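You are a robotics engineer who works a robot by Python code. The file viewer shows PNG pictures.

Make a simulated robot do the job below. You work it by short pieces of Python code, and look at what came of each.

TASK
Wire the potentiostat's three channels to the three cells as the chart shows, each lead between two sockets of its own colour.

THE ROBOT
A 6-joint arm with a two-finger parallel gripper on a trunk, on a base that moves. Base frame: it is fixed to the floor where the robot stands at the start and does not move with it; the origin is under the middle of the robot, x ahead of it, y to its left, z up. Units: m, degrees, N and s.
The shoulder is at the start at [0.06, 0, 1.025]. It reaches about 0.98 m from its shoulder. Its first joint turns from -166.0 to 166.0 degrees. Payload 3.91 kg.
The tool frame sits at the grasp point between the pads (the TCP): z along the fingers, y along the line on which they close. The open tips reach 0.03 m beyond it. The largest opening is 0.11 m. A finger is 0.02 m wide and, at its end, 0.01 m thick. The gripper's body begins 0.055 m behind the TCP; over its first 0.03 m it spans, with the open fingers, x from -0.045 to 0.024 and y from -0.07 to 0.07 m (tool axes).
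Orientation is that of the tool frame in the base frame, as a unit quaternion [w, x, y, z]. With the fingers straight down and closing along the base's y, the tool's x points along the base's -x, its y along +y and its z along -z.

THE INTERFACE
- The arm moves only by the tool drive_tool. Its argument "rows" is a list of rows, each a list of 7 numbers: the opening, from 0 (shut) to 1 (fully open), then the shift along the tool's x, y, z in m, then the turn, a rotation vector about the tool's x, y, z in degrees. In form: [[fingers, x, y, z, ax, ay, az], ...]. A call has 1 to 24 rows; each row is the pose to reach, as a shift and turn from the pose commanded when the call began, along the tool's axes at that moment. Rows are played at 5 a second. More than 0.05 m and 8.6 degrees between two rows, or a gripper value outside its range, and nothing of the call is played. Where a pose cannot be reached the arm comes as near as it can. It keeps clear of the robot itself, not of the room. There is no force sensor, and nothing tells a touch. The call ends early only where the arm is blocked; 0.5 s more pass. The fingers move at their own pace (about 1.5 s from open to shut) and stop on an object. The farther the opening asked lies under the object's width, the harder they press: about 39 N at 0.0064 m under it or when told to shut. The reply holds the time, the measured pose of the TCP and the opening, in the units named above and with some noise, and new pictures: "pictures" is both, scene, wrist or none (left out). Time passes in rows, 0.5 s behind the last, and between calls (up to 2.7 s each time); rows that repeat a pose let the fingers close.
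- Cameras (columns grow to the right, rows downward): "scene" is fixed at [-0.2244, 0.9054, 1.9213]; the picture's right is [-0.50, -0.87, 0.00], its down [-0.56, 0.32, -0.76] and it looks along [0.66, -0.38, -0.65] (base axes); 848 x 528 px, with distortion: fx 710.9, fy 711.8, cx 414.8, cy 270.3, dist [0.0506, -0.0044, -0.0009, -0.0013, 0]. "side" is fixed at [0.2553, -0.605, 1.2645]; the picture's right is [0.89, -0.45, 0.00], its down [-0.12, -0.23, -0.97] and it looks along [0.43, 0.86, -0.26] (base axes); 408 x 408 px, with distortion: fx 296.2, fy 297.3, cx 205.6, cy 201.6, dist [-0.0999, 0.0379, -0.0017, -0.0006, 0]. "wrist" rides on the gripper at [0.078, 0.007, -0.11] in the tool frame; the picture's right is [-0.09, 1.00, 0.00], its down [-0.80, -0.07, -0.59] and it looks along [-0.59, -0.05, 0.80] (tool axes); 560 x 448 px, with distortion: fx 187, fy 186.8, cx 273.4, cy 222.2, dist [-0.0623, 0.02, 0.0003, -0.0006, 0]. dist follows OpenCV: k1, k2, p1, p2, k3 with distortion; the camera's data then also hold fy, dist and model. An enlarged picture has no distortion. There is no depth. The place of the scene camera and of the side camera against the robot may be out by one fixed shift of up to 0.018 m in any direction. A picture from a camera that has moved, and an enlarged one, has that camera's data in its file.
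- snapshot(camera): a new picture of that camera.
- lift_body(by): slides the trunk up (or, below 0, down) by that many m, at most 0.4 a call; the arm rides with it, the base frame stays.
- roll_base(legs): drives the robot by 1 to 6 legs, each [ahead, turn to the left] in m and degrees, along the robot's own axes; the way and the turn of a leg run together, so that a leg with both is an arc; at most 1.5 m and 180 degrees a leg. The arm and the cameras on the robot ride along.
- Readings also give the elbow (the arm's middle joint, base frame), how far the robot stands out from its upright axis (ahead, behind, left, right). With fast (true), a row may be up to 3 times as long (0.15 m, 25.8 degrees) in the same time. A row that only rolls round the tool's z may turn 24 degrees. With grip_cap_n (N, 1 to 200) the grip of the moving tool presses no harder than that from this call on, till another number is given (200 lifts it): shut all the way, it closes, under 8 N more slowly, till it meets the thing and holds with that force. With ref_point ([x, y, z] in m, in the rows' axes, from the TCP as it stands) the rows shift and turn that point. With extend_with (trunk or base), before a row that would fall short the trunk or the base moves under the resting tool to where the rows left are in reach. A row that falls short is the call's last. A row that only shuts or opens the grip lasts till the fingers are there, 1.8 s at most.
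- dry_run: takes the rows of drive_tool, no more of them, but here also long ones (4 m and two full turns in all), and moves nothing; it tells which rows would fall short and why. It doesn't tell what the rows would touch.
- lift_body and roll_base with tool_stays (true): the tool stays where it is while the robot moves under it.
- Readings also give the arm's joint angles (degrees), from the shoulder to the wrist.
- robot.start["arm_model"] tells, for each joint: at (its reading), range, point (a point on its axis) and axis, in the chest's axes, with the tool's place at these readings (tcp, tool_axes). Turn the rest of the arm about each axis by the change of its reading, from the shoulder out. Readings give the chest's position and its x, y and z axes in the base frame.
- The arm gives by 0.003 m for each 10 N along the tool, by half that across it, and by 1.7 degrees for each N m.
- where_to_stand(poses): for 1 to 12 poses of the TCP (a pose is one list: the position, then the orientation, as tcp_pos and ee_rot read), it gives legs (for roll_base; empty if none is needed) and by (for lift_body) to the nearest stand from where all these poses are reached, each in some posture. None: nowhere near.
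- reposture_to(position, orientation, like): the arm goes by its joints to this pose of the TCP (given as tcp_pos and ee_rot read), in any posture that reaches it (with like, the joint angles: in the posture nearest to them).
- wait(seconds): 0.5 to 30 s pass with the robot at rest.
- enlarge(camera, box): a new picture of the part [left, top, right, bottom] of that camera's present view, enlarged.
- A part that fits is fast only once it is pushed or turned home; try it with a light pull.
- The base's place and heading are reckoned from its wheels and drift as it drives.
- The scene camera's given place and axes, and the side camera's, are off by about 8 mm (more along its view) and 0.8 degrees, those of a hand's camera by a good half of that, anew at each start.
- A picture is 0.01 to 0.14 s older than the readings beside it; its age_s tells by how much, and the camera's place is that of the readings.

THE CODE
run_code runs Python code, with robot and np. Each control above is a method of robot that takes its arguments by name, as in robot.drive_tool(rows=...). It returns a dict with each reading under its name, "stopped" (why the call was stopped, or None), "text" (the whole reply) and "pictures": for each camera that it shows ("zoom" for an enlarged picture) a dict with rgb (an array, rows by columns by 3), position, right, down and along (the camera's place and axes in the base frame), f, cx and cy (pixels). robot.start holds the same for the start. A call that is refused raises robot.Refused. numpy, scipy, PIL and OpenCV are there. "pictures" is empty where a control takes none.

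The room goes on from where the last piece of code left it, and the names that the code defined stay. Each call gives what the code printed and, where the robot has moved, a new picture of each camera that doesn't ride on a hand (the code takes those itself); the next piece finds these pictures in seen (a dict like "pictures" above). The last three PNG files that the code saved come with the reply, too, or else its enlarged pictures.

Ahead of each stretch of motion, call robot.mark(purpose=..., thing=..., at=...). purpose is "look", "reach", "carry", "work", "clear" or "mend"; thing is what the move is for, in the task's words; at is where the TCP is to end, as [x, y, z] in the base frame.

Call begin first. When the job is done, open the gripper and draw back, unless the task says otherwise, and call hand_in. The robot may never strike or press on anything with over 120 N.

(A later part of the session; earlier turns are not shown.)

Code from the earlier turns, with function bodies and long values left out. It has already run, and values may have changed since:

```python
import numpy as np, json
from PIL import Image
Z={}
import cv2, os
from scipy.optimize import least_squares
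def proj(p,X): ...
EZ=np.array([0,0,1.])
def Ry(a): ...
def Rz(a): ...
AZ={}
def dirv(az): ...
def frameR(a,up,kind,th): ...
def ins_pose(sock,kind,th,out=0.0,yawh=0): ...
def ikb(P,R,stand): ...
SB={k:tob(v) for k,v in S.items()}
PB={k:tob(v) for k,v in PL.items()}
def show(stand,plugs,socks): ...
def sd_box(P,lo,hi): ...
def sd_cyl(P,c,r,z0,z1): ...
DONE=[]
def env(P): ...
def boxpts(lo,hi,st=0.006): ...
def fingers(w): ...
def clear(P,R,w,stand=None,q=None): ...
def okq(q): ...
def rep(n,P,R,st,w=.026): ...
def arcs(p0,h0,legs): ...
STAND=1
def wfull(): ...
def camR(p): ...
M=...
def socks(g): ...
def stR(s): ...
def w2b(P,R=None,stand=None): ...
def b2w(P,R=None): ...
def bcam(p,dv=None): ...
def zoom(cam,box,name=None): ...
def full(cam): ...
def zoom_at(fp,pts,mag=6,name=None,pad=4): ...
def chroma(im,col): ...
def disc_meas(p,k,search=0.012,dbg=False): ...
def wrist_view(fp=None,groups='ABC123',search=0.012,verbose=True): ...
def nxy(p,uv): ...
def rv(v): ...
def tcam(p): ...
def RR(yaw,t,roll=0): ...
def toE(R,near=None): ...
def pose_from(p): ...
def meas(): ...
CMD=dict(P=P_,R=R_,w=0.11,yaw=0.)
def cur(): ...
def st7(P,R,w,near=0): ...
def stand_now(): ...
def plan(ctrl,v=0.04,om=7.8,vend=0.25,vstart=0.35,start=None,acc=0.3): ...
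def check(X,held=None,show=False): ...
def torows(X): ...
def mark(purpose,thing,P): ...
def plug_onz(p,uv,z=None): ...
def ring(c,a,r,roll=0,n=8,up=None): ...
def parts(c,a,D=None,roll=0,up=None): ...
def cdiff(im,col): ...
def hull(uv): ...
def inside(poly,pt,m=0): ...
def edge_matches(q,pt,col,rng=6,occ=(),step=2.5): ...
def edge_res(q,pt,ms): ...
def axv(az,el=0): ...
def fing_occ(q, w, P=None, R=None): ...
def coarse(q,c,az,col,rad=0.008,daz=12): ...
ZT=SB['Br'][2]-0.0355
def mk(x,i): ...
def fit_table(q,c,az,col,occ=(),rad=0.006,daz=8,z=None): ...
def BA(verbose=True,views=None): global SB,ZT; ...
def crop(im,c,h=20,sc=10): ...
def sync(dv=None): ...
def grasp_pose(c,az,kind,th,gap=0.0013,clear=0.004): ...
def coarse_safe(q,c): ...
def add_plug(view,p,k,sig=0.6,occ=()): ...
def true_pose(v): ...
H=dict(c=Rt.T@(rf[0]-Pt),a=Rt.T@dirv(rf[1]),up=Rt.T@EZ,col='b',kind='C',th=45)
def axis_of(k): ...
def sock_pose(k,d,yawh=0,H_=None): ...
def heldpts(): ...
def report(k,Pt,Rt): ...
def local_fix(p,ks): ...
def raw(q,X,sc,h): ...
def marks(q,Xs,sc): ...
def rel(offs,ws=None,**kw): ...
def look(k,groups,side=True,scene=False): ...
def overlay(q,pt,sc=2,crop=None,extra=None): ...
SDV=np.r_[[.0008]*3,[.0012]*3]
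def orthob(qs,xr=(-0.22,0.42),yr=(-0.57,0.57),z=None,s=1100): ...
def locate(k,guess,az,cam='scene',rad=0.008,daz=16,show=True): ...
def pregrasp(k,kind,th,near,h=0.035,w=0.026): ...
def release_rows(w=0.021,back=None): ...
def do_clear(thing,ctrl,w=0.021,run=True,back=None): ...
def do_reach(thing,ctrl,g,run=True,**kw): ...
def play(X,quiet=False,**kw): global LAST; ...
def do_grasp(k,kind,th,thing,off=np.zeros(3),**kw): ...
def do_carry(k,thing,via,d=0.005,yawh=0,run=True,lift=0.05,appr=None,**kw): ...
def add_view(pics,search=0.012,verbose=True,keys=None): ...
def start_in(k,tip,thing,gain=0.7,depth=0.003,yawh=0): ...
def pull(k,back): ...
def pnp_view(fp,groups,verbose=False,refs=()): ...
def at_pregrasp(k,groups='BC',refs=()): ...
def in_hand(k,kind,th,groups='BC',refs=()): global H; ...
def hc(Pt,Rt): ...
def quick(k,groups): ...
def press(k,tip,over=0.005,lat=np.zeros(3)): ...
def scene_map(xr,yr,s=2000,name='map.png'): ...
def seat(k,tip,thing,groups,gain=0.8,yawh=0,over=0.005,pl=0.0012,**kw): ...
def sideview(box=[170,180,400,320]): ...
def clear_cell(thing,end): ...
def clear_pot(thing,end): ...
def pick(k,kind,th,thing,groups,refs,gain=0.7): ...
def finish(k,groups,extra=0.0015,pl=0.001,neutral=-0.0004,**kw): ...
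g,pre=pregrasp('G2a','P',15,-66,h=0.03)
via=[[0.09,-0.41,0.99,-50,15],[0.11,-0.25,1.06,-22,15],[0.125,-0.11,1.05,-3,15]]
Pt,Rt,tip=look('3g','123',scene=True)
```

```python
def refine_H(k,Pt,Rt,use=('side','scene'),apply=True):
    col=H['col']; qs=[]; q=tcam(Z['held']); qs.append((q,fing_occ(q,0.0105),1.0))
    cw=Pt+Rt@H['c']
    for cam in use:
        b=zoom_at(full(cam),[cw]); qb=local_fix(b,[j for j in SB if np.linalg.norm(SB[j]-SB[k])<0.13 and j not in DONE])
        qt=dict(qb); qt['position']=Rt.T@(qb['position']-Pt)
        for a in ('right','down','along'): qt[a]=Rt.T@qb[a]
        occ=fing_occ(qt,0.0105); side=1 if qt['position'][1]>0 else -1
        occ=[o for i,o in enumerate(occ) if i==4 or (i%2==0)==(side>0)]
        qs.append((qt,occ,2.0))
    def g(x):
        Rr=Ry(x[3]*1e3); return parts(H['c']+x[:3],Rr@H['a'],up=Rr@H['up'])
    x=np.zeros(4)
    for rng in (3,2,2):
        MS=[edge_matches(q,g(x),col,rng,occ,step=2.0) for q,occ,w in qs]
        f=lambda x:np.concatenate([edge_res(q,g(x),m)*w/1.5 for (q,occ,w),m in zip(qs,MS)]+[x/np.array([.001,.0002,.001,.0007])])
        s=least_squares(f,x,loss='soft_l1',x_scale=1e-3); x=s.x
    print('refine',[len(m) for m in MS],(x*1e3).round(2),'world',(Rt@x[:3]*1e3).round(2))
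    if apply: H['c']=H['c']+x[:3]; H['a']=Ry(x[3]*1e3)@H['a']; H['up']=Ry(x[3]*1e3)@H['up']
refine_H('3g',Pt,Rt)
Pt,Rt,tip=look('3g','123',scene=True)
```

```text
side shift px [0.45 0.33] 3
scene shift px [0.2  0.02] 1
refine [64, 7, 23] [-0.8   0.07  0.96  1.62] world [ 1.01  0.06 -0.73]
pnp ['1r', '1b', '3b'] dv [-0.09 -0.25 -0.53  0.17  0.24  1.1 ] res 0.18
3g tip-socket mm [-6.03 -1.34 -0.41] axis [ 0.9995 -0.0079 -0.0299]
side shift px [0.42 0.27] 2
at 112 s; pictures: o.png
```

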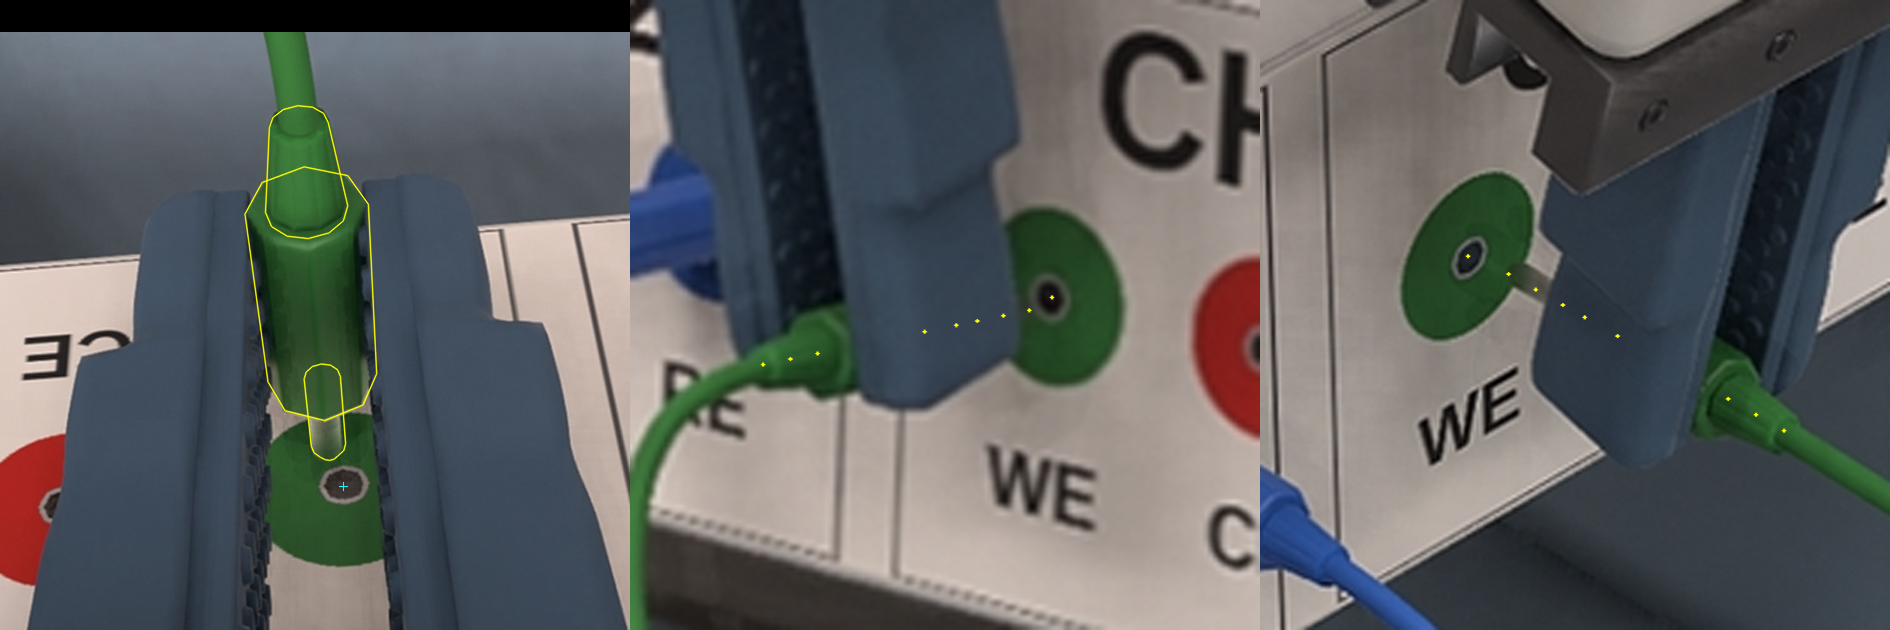

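```python
H['c']=H['c']-0.4*np.array([-0.0008,0.00007,0.00096]); H['a']=Ry(-0.8)@H['a']; H['up']=Ry(-0.8)@H['up']
Pt,Rt,tip=quick('3g','123')
HOME=0.0138
def seat(k,tip,thing,groups,gain=0.8,yawh=0,over=0.005,pl=0.0012,tol=0.0005,**kw):
    ax=axis_of(k); Pt,Rt,_=quick(k,groups); of=Pt-cur()[:3]
    start_in(k,tip,thing,gain,depth=0.004,yawh=yawh)
    Pt,Rt,tip=quick(k,groups); e=tip-SB[k]; d=e@ax; o0=hc(Pt,Rt); lat=e-ax*d
    if d<0.0015 or np.linalg.norm(lat)>0.0011:
        print('NOT IN'); return look(k,groups,**kw)
    press(k,tip,over,lat=-lat*0.5)
    Pt,Rt,tip=quick(k,groups); d=(tip-SB[k])@ax; o1=hc(Pt,Rt)
    if d<HOME-tol:
        print('NOT HOME'); return look(k,groups,**kw)
    neutral=min(max(o0@ax,of@ax,-0.0005),0.0005)
    pull(k,-(o1@ax-neutral)+pl)
    Pt,Rt,tip=look(k,groups,**kw); hc(Pt,Rt)
    if (tip-SB[k])@ax>d-0.0003: DONE.append(k); print('SEATED',k)
    return Pt,Rt,tip
Pt,Rt,tip=seat('3g',tip,'green lead','123',gain=0.8,pl=0.001)
scene_map((-0.2,0.22),(-0.54,0.0),1800)
```

```text
pnp ['1r', '1b', '3b'] dv [-0.09 -0.25 -0.53  0.17  0.24  1.09] res 0.18
3g tip-socket mm [-6.42 -1.37  0.25] axis [ 0.9998 -0.0079 -0.016 ]
pnp ['1r', '1b', '3b'] dv [-0.1  -0.25 -0.52  0.17  0.26  1.09] res 0.18
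3g tip-socket mm [-6.42 -1.37  0.25] axis [ 0.9998 -0.0079 -0.016 ]
t 113.5 err mm [-0.6 -0.3  0.8] w 0.0101 q [-21.2, 35.6, 0.0, 78.9, -7.2, 52.0, 26.3] chest z 1.0252
pnp ['1r', '1b', '3r', '3b'] dv [-0.25 -0.41 -0.31  0.12 -0.66  0.15] res 0.38
3g tip-socket mm [ 2.96  0.21 -0.41] axis [ 0.9998 -0.0094 -0.0152]
   hand-cmd [-2.04 -0.56  0.64] [-0.54 -0.06 -0.05]
t 114.8 err mm [-5.9 -0.3  1.2] w 0.0101 q [-20.7, 37.8, 0.0, 75.0, -6.6, 54.6, 25.3] chest z 1.0243
pnp ['1r', '1b', '3r', '3b'] dv [-0.35 -0.59 -0.02  0.19 -0.63  0.23] res 0.30
3g tip-socket mm [13.76  0.12 -0.48] axis [ 0.9995 -0.01   -0.0315]
   hand-cmd [-6.62 -0.45  0.96] [-0.57 -0.99 -0.19]
t 115.6 err mm [ 0.8 -0.4  0.7] w 0.0101 q [-20.9, 36.9, 0.0, 76.5, -7.1, 52.9, 25.8] chest z 1.0255
pnp ['1r', '1b', '3r', '3b'] dv [ 1.06 -0.55  0.08  0.1   0.02 -1.66] res 0.41
3g tip-socket mm [13.83  0.08 -0.4 ] axis [ 0.9999 -0.0098 -0.0135]
side shift px [0.45 0.21] 2
   hand-cmd [ 0.06 -0.58  0.38] [-0.56  0.04 -0.04]
SEATED 3g
at 116 s; pictures: scene, side, o.png, map.png
```

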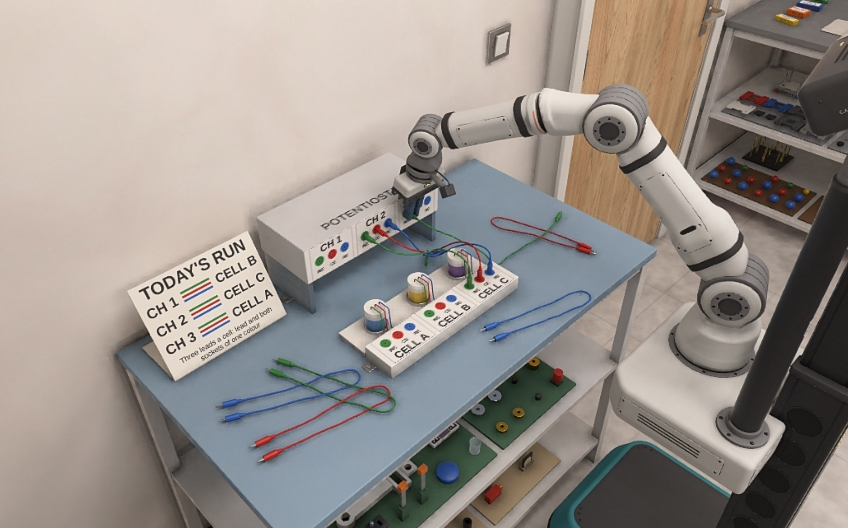

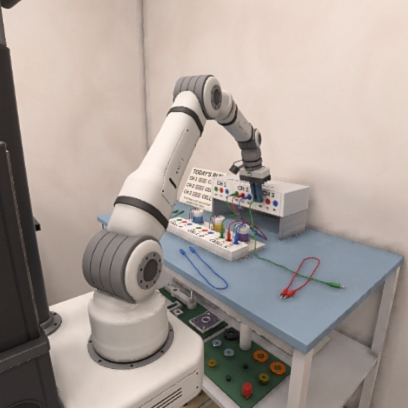

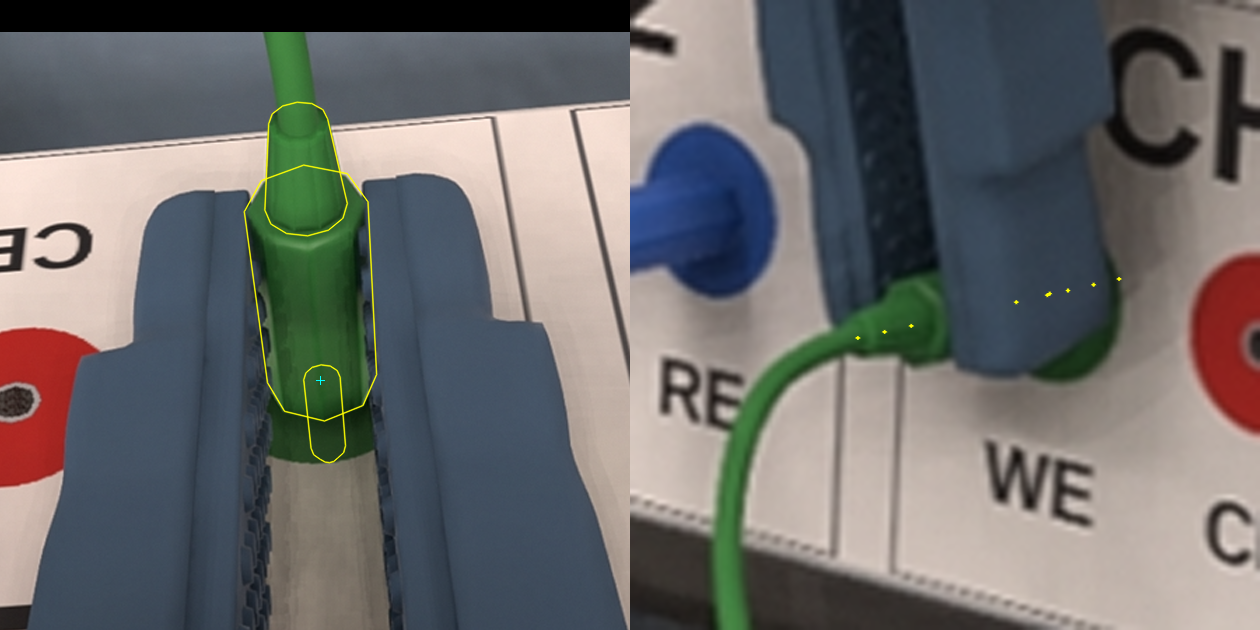

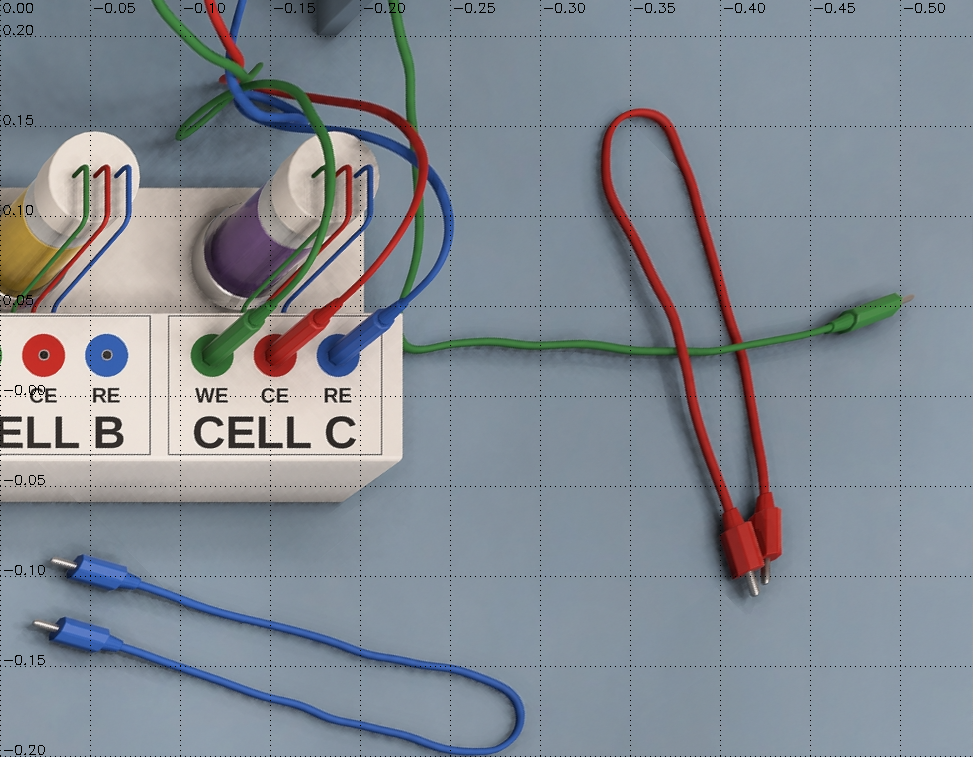

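```python
locate('R2b',PB['R2b'],AZ['R2b'],show=False,rad=0.004,daz=4); locate('R2a',PB['R2a'],AZ['R2a'],show=False,rad=0.003,daz=4)
locate('G2b',(0.046,-0.481),-70,show=False,rad=0.006,daz=12)
for k in ['B2a','B2b']: locate(k,PB[k],AZ[k],show=False,rad=0.004,daz=4)
g,pre=pregrasp('R2b','P',6,-160,h=0.028,w=0.018); aR=dirv(AZ['R2b']); pre[:3]-=aR*0.046
clear_pot('green lead',[0.135,-0.135,1.085,-16,13])
do_reach('red lead',[[0.06,-0.28,1.09,-70,9,0,.022],[-0.03,-0.39,1.02,-140,6,0,.018],pre+[0,0,.025,0,0,0,0],pre],g,vend=0.15)
Pt,Rt=at_pregrasp('R2b','',['B2a','B2b','G2b'])
fp=full('wrist'); q=bcam(zoom_at(fp,[PB['R2b']+aR*.03,PB['R2b']-aR*.07,PB['R2a']-aR*.07]))
im=orthob([q],(-0.12,0.02),(-0.47,-0.35),z=ZT+0.004,s=5000)
def foot(im,x,xr,yr,s):
    P,R=x[:3],RR(*x[3:6]); h=x[6]/2
    for sg in (1,-1):
        V=np.array([P+R@np.array([a,sg*b,.03]) for a,b in ((-.01,h),(.01,h),(.01,h+.01),(-.01,h+.01))])
        cv2.polylines(im,[np.round(np.stack([(yr[1]-V[:,1])*s,(xr[1]-V[:,0])*s],1)).astype(np.int32)],True,(255,255,0),1)
foot(im,pre,(-0.12,0.02),(-0.47,-0.35),5000); foot(im,g,(-0.12,0.02),(-0.47,-0.35),5000); Image.fromarray(im).save('o2.png')
```

```text
R2b scene (array([-0.0853, -0.412 ,  0.8546]), np.float64(-162.50143565994404), 47, 0.25343127281460703)
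R2a scene (array([-0.0782, -0.4246,  0.8546]), np.float64(180.4371060792698), 40, 0.18117988427003887)
G2b scene (array([ 0.0459, -0.4816,  0.8546]), np.float64(-69.87740365496659), 44, 0.3060095543669713)
B2a scene (array([-0.0978, -0.0537,  0.8546]), np.float64(74.1725752341923), 78, 0.30544909720044094)
B2b scene (array([-0.1325, -0.0439,  0.8546]), np.float64(74.14229433114944), 78, 0.288187335892802)
rows 6 maxstep [1. 3. 0. 1. 1. 3. 5.] min|q6| 53.0 maxq4 80.0 end [-19.  28.   0.  80.  -9.  62.  39.]
{'fing': (0.0025, '3g', 0), 'body': (0.0442, 'pot', 0), 'arm': (0.1308, 'pot', 0)}
t 118.2 err mm [ 0.2 -0.1  0.3] w 0.0258 q [-19.1, 27.2, 0.0, 80.7, -8.5, 61.5, 39.5] chest z 1.0254
rows 21 maxstep [2. 2. 0. 2. 1. 3. 7.] min|q6| 43.0 maxq4 120.0 end [ 10.  22.   0. 120.  -4.  43. 156.]
{'fing': (0.0293, 'table', 20), 'body': (0.1124, 'table', 20), 'arm': (0.1991, 'table', 20)}
t 122.9 err mm [-1.7  0.9  0.5] w 0.0179 q [9.9, 22.0, 0.0, 120.0, -3.3, 43.4, 155.9] chest z 1.0255
R2b (array([-0.086 , -0.4123,  0.8546]), np.float64(-162.4455650347458), 121, 0.627995239867938) shift [-0.6 -0.4  0. ]
hand-cmd [-3.42  0.38 -0.61] [-0.12 -0.15 -0.4 ]
at 123 s; pictures: scene, side, w.png, o.png, o2.png
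```

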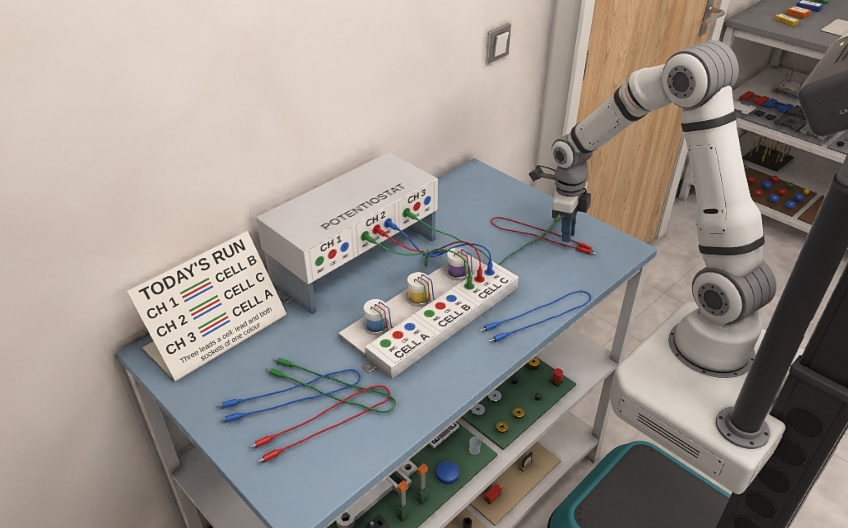

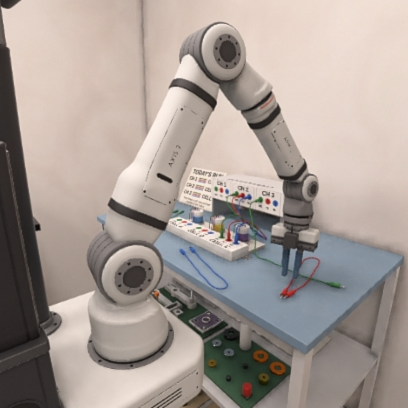

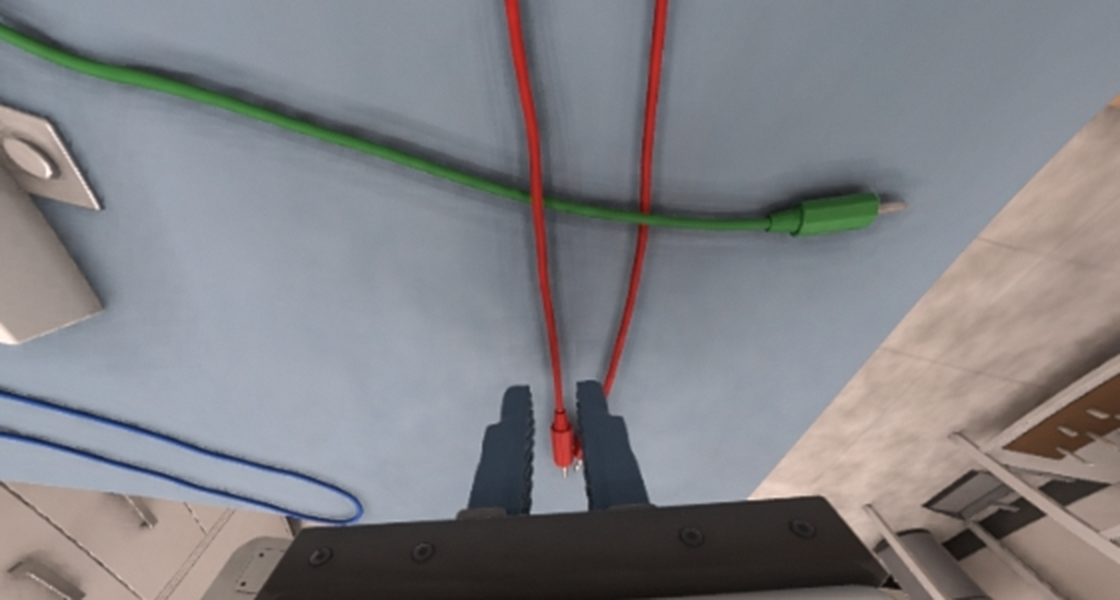

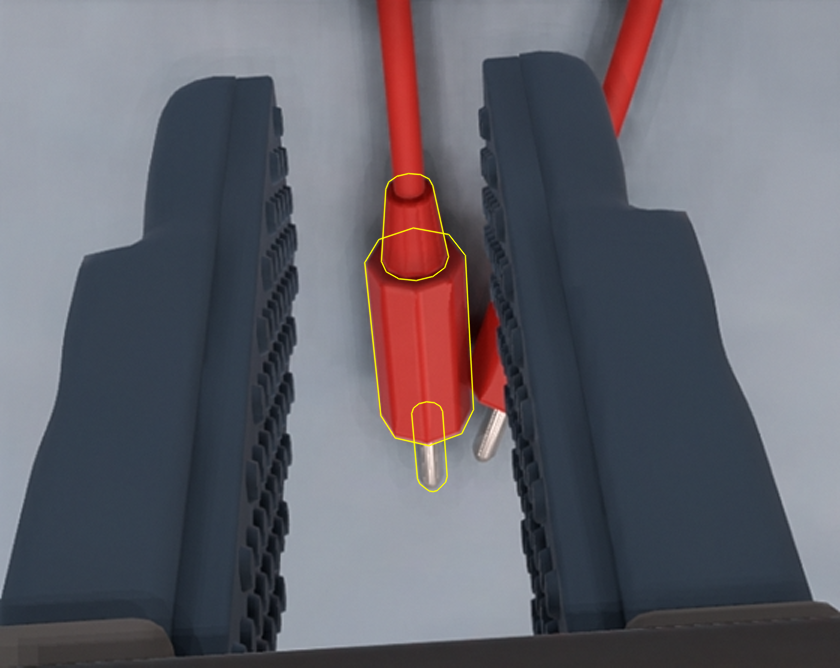

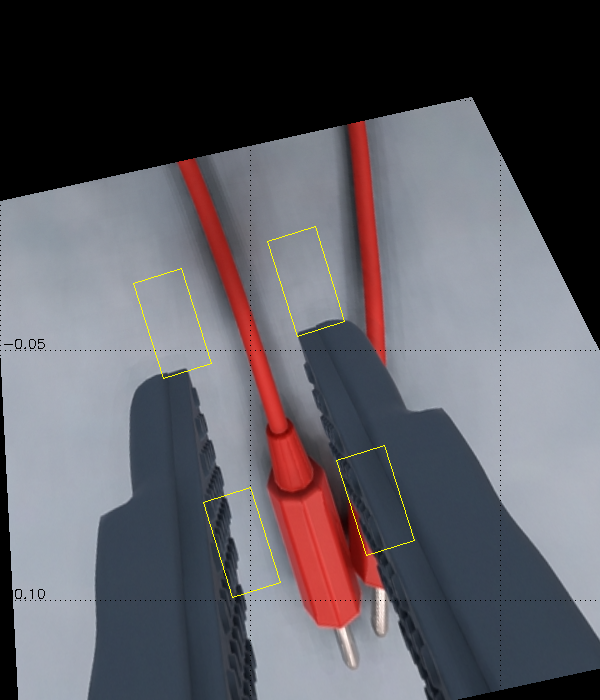

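```python
def fix_cmd(dyaw,dt,about=(0,0,0)):
    P,R=w2b(CMD['P'],CMD['R']); Q=Rz(dyaw); P=Q@(P-about)+about+dt; CMD['P'],CMD['R']=b2w(P,Q@R)
fix_cmd(-0.25,np.array([-0.0004,0.00055,0]))
PB['R2b']=np.array([-0.0853,-0.4120,M['zp']]); off=(Pt+[0.0006,0.0004,0]-cur()[:3])*0.6; print(off*1e3)
P,R=grasp_pose(PB['R2b'],AZ['R2b'],'P',6); g=st7(P-off,R,0.018,CMD['yaw'])
b=g.copy(); b[:3]-=aR*0.046
X=np.vstack([plan([b+[0,0,.002,0,0,0,0],b+np.r_[aR*0.004,0,0,0,0],b+np.r_[aR*0.015,0,0,0,0],g],v=0.012,vend=0.3,vstart=0.6)]); print((X[:,:3]-g[:3])@np.stack([aR,EZ],1)*1e3); check(X)
mark('reach','red lead',g); play(X)
Pt,Rt=at_pregrasp('R2b','',['G2b'])
```

```text
[-0.4115  0.0351 -0.3686]
[[-44.3002  20.8316]
 [-44.701   10.61  ]
 [-41.1952   0.6595]
 [-29.8362   0.0572]
 [-18.4484   0.0072]
 [ -9.5659   0.0007]
 [ -3.4165   0.    ]
 [  0.       0.    ]]
rows 8 maxstep [1. 1. 0. 2. 1. 2. 1.] min|q6| 36.0 maxq4 127.0 end [ 13.  22.   0. 127.  -5.  36. 155.]
{'fing': (0.0017, 'table', 3), 'body': (0.0847, 'table', 4), 'arm': (0.1714, 'table', 4)}
t 124.8 err mm [ 1.1 -0.8 -0.6] w 0.0179 q [13.0, 21.6, 0.0, 127.5, -4.2, 36.1, 153.9] chest z 1.0255
R2b (array([-0.0865, -0.4125,  0.8546]), np.float64(-161.33188657067143), 172, 0.65130344783694) shift [-1.2 -0.5  0. ]
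hand-cmd [-0.04 -0.66 -0.34] [ 0.02 -0.44 -0.31]
at 125 s; pictures: scene, side, w.png, o.png
```

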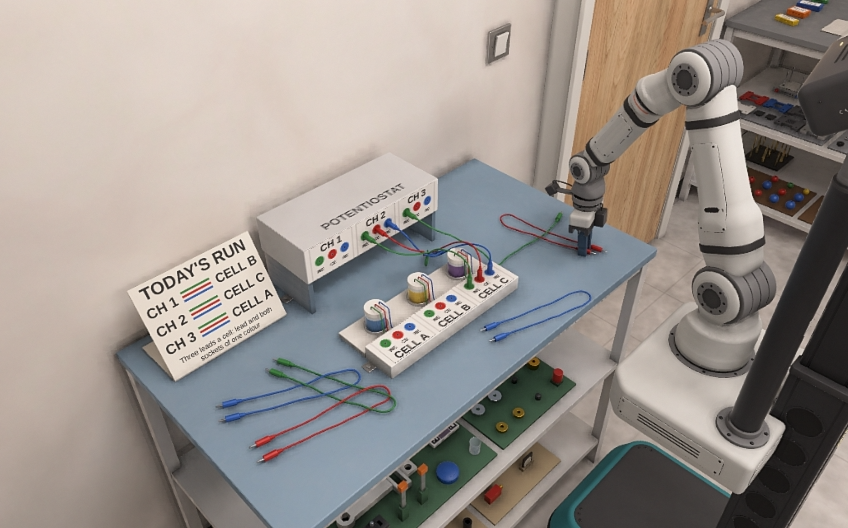

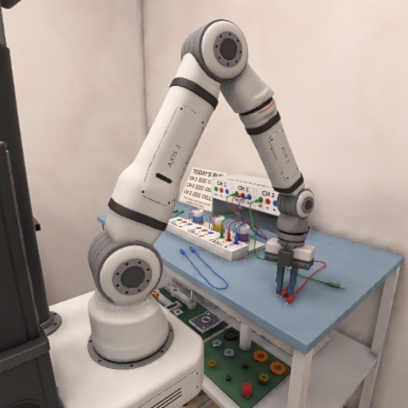

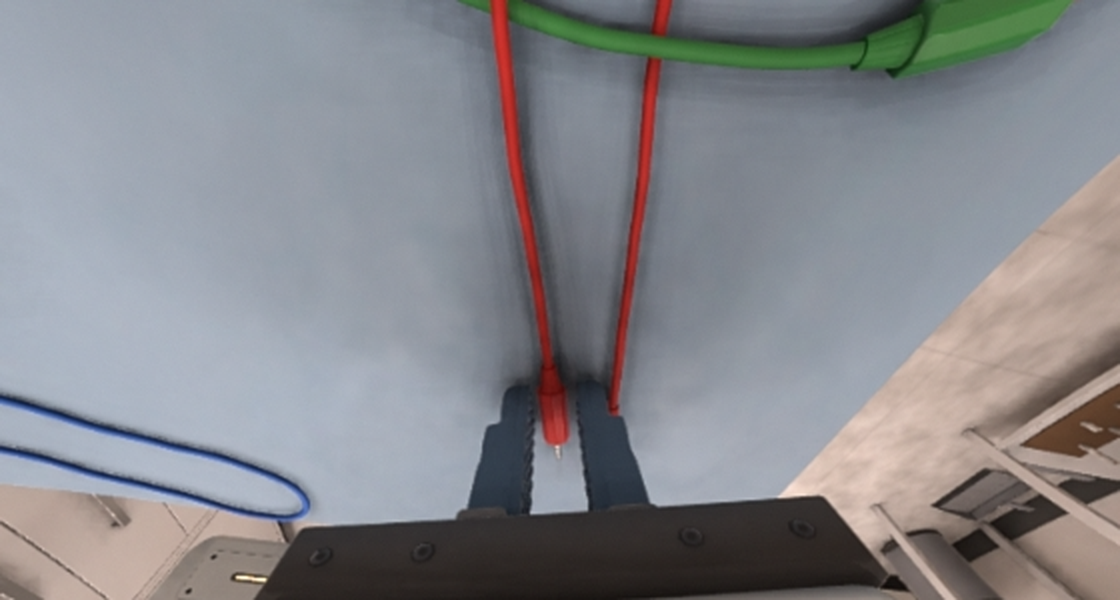

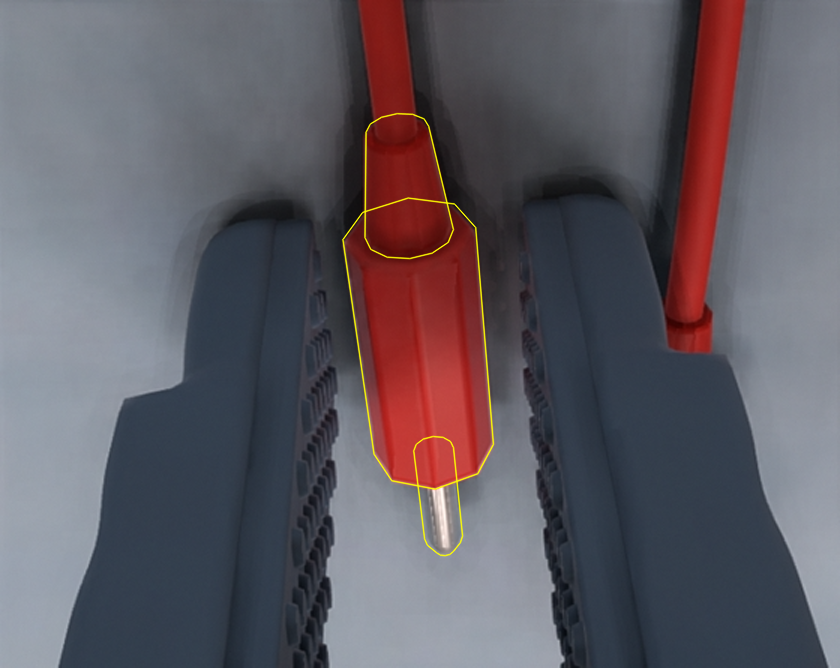

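```python
USECMD=[False]
def pnp_view(fp,groups,verbose=False,refs=()):
    v=wrist_view(fp,groups,0.006,verbose) if groups else None
    if v is None: v=dict(cam='wrist',stand=STAND,pos=np.array(fp['position']),R=camR(fp),ms={},dv=np.zeros(6))
    ks=list(v['ms']); W=[SB[k] for k in ks]; xy=[v['ms'][k]['xy'] for k in ks]; sg=[v['ms'][k]['sig'] for k in ks]; sw=[0.00004]*len(ks)
    qf=bcam(fp)
    for k in refs:
        if (PB[k]-qf['position'])@qf['along']<0.05: continue
        uv=proj(qf,PB[k])
        if not(15<uv[0]<545 and 15<uv[1]<300): continue
        p=zoom_at(fp,[PB[k]+dirv(AZ[k])*.02,PB[k]-dirv(AZ[k])*.03],pad=12); q=bcam(p); P_,R_=w2b(*pose_from(fp))
        try: r=fit_table(q,PB[k],AZ[k],k[0].lower(),occ=fing_occ(q,max(CMD['w'],.0105),P_,R_),rad=0.003,daz=0)
        except Exception: r=None
        if r is None or r[2]<40 or r[3]>1.3: continue
        ks.append(k);W.append(PB[k]);xy.append(nxy(p,proj(q,r[0])));sg.append(0.7/p['f']);sw.append(0.00025)
    p=dict(cam='wrist',stand=v['stand'],position=v['pos'],right=v['R'][:,0],down=v['R'][:,1],along=v['R'][:,2]); W,xy,sg,sw=map(np.array,(W,xy,sg,sw)); x0=cur()
    def f(dv):
        r=[dv/SDV]
        if ks: q=bcam(p,dv); c=(W-q['position'])@camR(q); r.insert(0,((c[:,:2]/c[:,2:]-xy)/np.hypot(sg,sw/c[:,2])[:,None]).ravel())
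        if refs and USECMD[0]: r.append((true_pose(dict(v,dv=dv))[0]-x0[:3])/np.array([.0012,.0012,.0007]))
        return np.concatenate(r)
    s=least_squares(f,np.zeros(6),x_scale=1e-3,loss='soft_l1',f_scale=2); v['dv']=s.x
    print('pnp',ks,'dv',(s.x*1e3).round(2),'res %.2f'%(np.abs(s.fun[:2*len(ks)]).max() if ks else 0))
    return (*true_pose(v),v)
USECMD[0]=True
x=cur(); x[:3]+=aR*0.0005; x[6]=0
mark('reach','red lead',x); play(x)
Pt,Rt=in_hand('R2b','P',6,'',['G2b']); os.replace('o.png','o0.png')
via=[[-0.06,-0.39,0.98,-130,6],[0.05,-0.28,1.06,-65,6],[0.125,-0.15,1.06,-10,6]]
X=do_carry('3r','red lead',via,d=0.006)
Pt,Rt,tip=look('3r','123',scene=True); hc(Pt,Rt); sideview()
```

```text
t 125.4 err mm [ 1.5 -0.6 -0.6] w 0.0098 q [12.7, 21.7, 0.0, 127.3, -4.9, 36.5, 154.7] chest z 1.0254
pnp [] dv [ 0.01  0.29  0.24 -0.09  0.    0.  ] res 0.00
hand-cmd [ 0.85  0.21 -0.01] [-0.1   0.1  -0.09]
(array([-0.0861, -0.4124,  0.8546]), np.float64(-163.15151592131477), 48, 0.7939061735229508) shift [0.36 0.05 0.  ]
H [-3.1   0.   27.02] [-0.9943  0.      0.1063] ay -0.0106
rows 24 maxstep [2. 3. 0. 3. 1. 4. 7.] min|q6| 36.0 maxq4 127.0 end [-17.  37.   0.  76.  -2.  62.  19.]
{'fing': (0.0155, 'table', 0), 'body': (0.042, 'pot', 23), 'arm': (0.1309, 'pot', 23), 'held': (0.006, 'pot', 23)}
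t 130.8 err mm [ 0.5  0.1 -0.2] w 0.0098 q [-17.3, 37.0, 0.0, 75.5, -1.8, 61.6, 18.8] chest z 1.0254
pnp ['1r', '1b', '3b'] dv [-0.3  -0.44 -0.22  0.25  0.19  1.59] res 0.49
3r tip-socket mm [-5.89 -0.03  0.37] axis [ 1.     -0.0008  0.0001]
side shift px [0.38 0.1 ] 1
   hand-cmd [ 0.1  -0.15  0.36] [-0.05  0.01  0.31]
at 131 s; pictures: scene, side, o0.png, o.png, side.png
```

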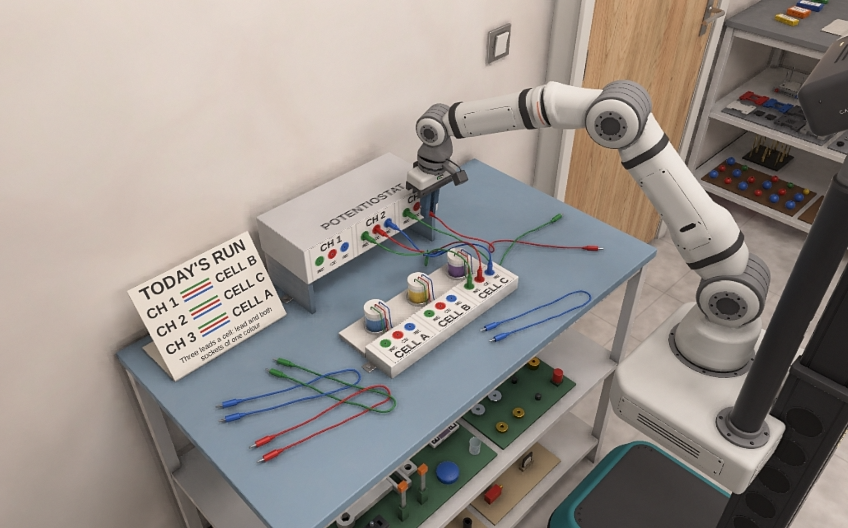

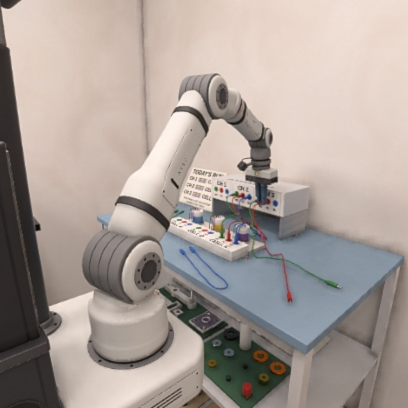

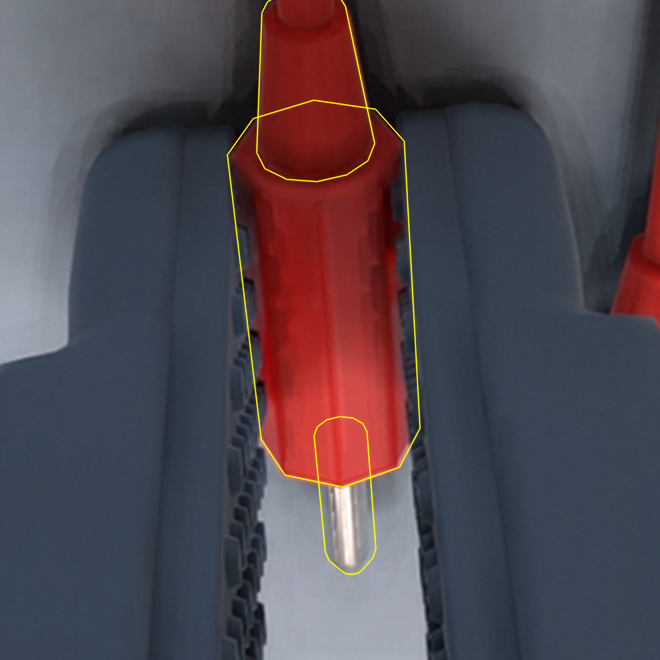

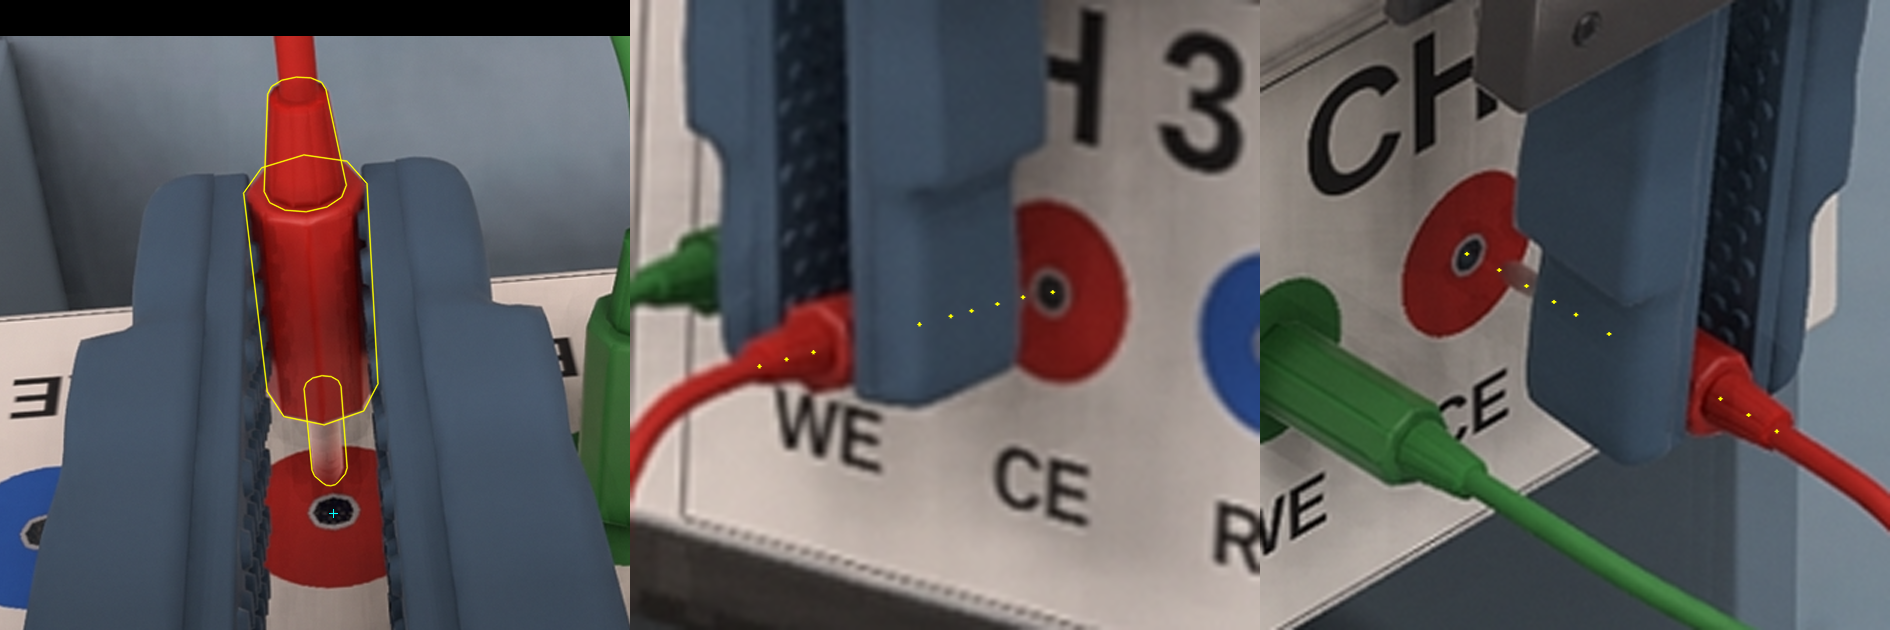

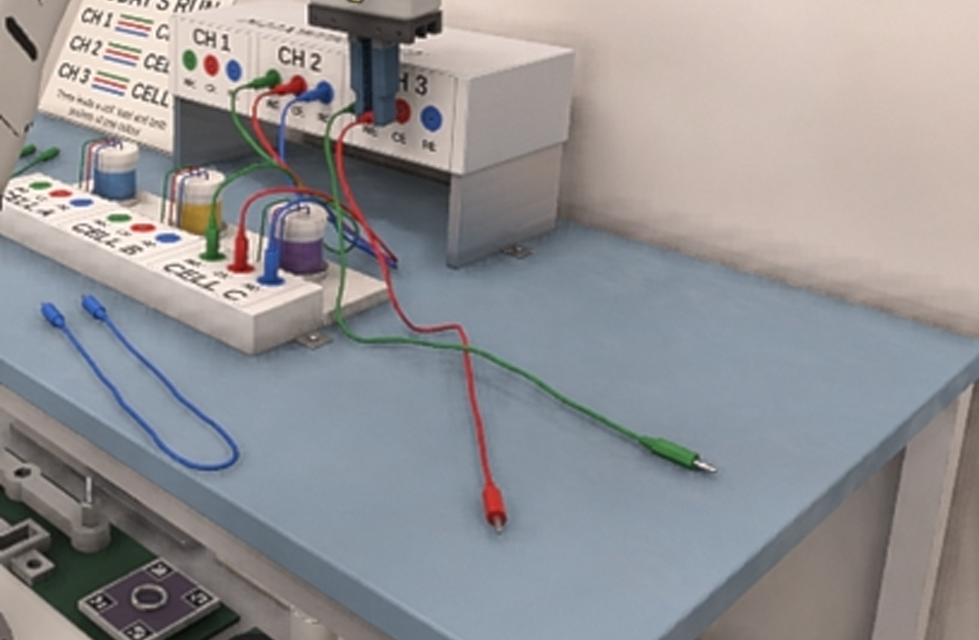

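```python
def along_ray(d):
    c=tcam(Z['held'])['position']; u=H['c']-c; H['c']=H['c']+u/np.linalg.norm(u)*d
along_ray(-0.0004)
Pt,Rt,tip=quick('3r','123')
Pt,Rt,tip=seat('3r',tip,'red lead','123',gain=0.7,pl=0.001)
scene_map((-0.2,0.22),(-0.54,0.0),1800)
```

```text
pnp ['1r', '1b', '3b'] dv [-0.3  -0.44 -0.22  0.25  0.19  1.59] res 0.49
3r tip-socket mm [-6.13 -0.02  0.68] axis [ 1.     -0.0008  0.0001]
pnp ['1r', '1b', '3b'] dv [-0.3  -0.44 -0.22  0.25  0.18  1.59] res 0.49
3r tip-socket mm [-6.14 -0.02  0.68] axis [ 1.     -0.0008  0.0001]
t 131.9 err mm [ 1.7 -0.5  0.3] w 0.0098 q [-16.9, 38.5, 0.0, 72.9, -1.6, 62.8, 18.2] chest z 1.0255
pnp ['1r', '1b', '3b'] dv [ 0.02 -0.65 -0.03  0.24  0.07  0.07] res 0.17
3r tip-socket mm [ 3.7   0.12 -0.1 ] axis [ 1.      0.0041 -0.0047]
   hand-cmd [-0.06 -0.22  0.22] [ 0.23 -0.27  0.4 ]
t 133.1 err mm [-3.4 -0.   1.4] w 0.0098 q [-16.6, 40.7, 0.0, 69.0, -1.4, 65.2, 17.8] chest z 1.0253
pnp ['1b', '3b'] dv [ 0.89  0.78 -0.5  -0.23  0.57  0.24] res 0.07
3r tip-socket mm [13.66  0.21  0.11] axis [ 0.9999  0.0025 -0.0124]
   hand-cmd [-5.    0.06  0.62] [ 0.14 -0.71  0.22]
t 134.1 err mm [2.4 0.  1.1] w 0.0098 q [-16.7, 39.9, 0.0, 70.4, -1.7, 63.8, 18.1] chest z 1.0253
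pnp ['1b', '3b'] dv [-0.15 -0.33 -0.42  0.17  0.08  0.79] res 0.31
3r tip-socket mm [13.8   0.17  0.13] axis [1.     0.0019 0.0004]
side shift px [-0.04 -0.16] 1
   hand-cmd [0.9  0.02 0.23] [0.11 0.02 0.29]
SEATED 3r
at 134 s; pictures: scene, side, o.png, map.png
```

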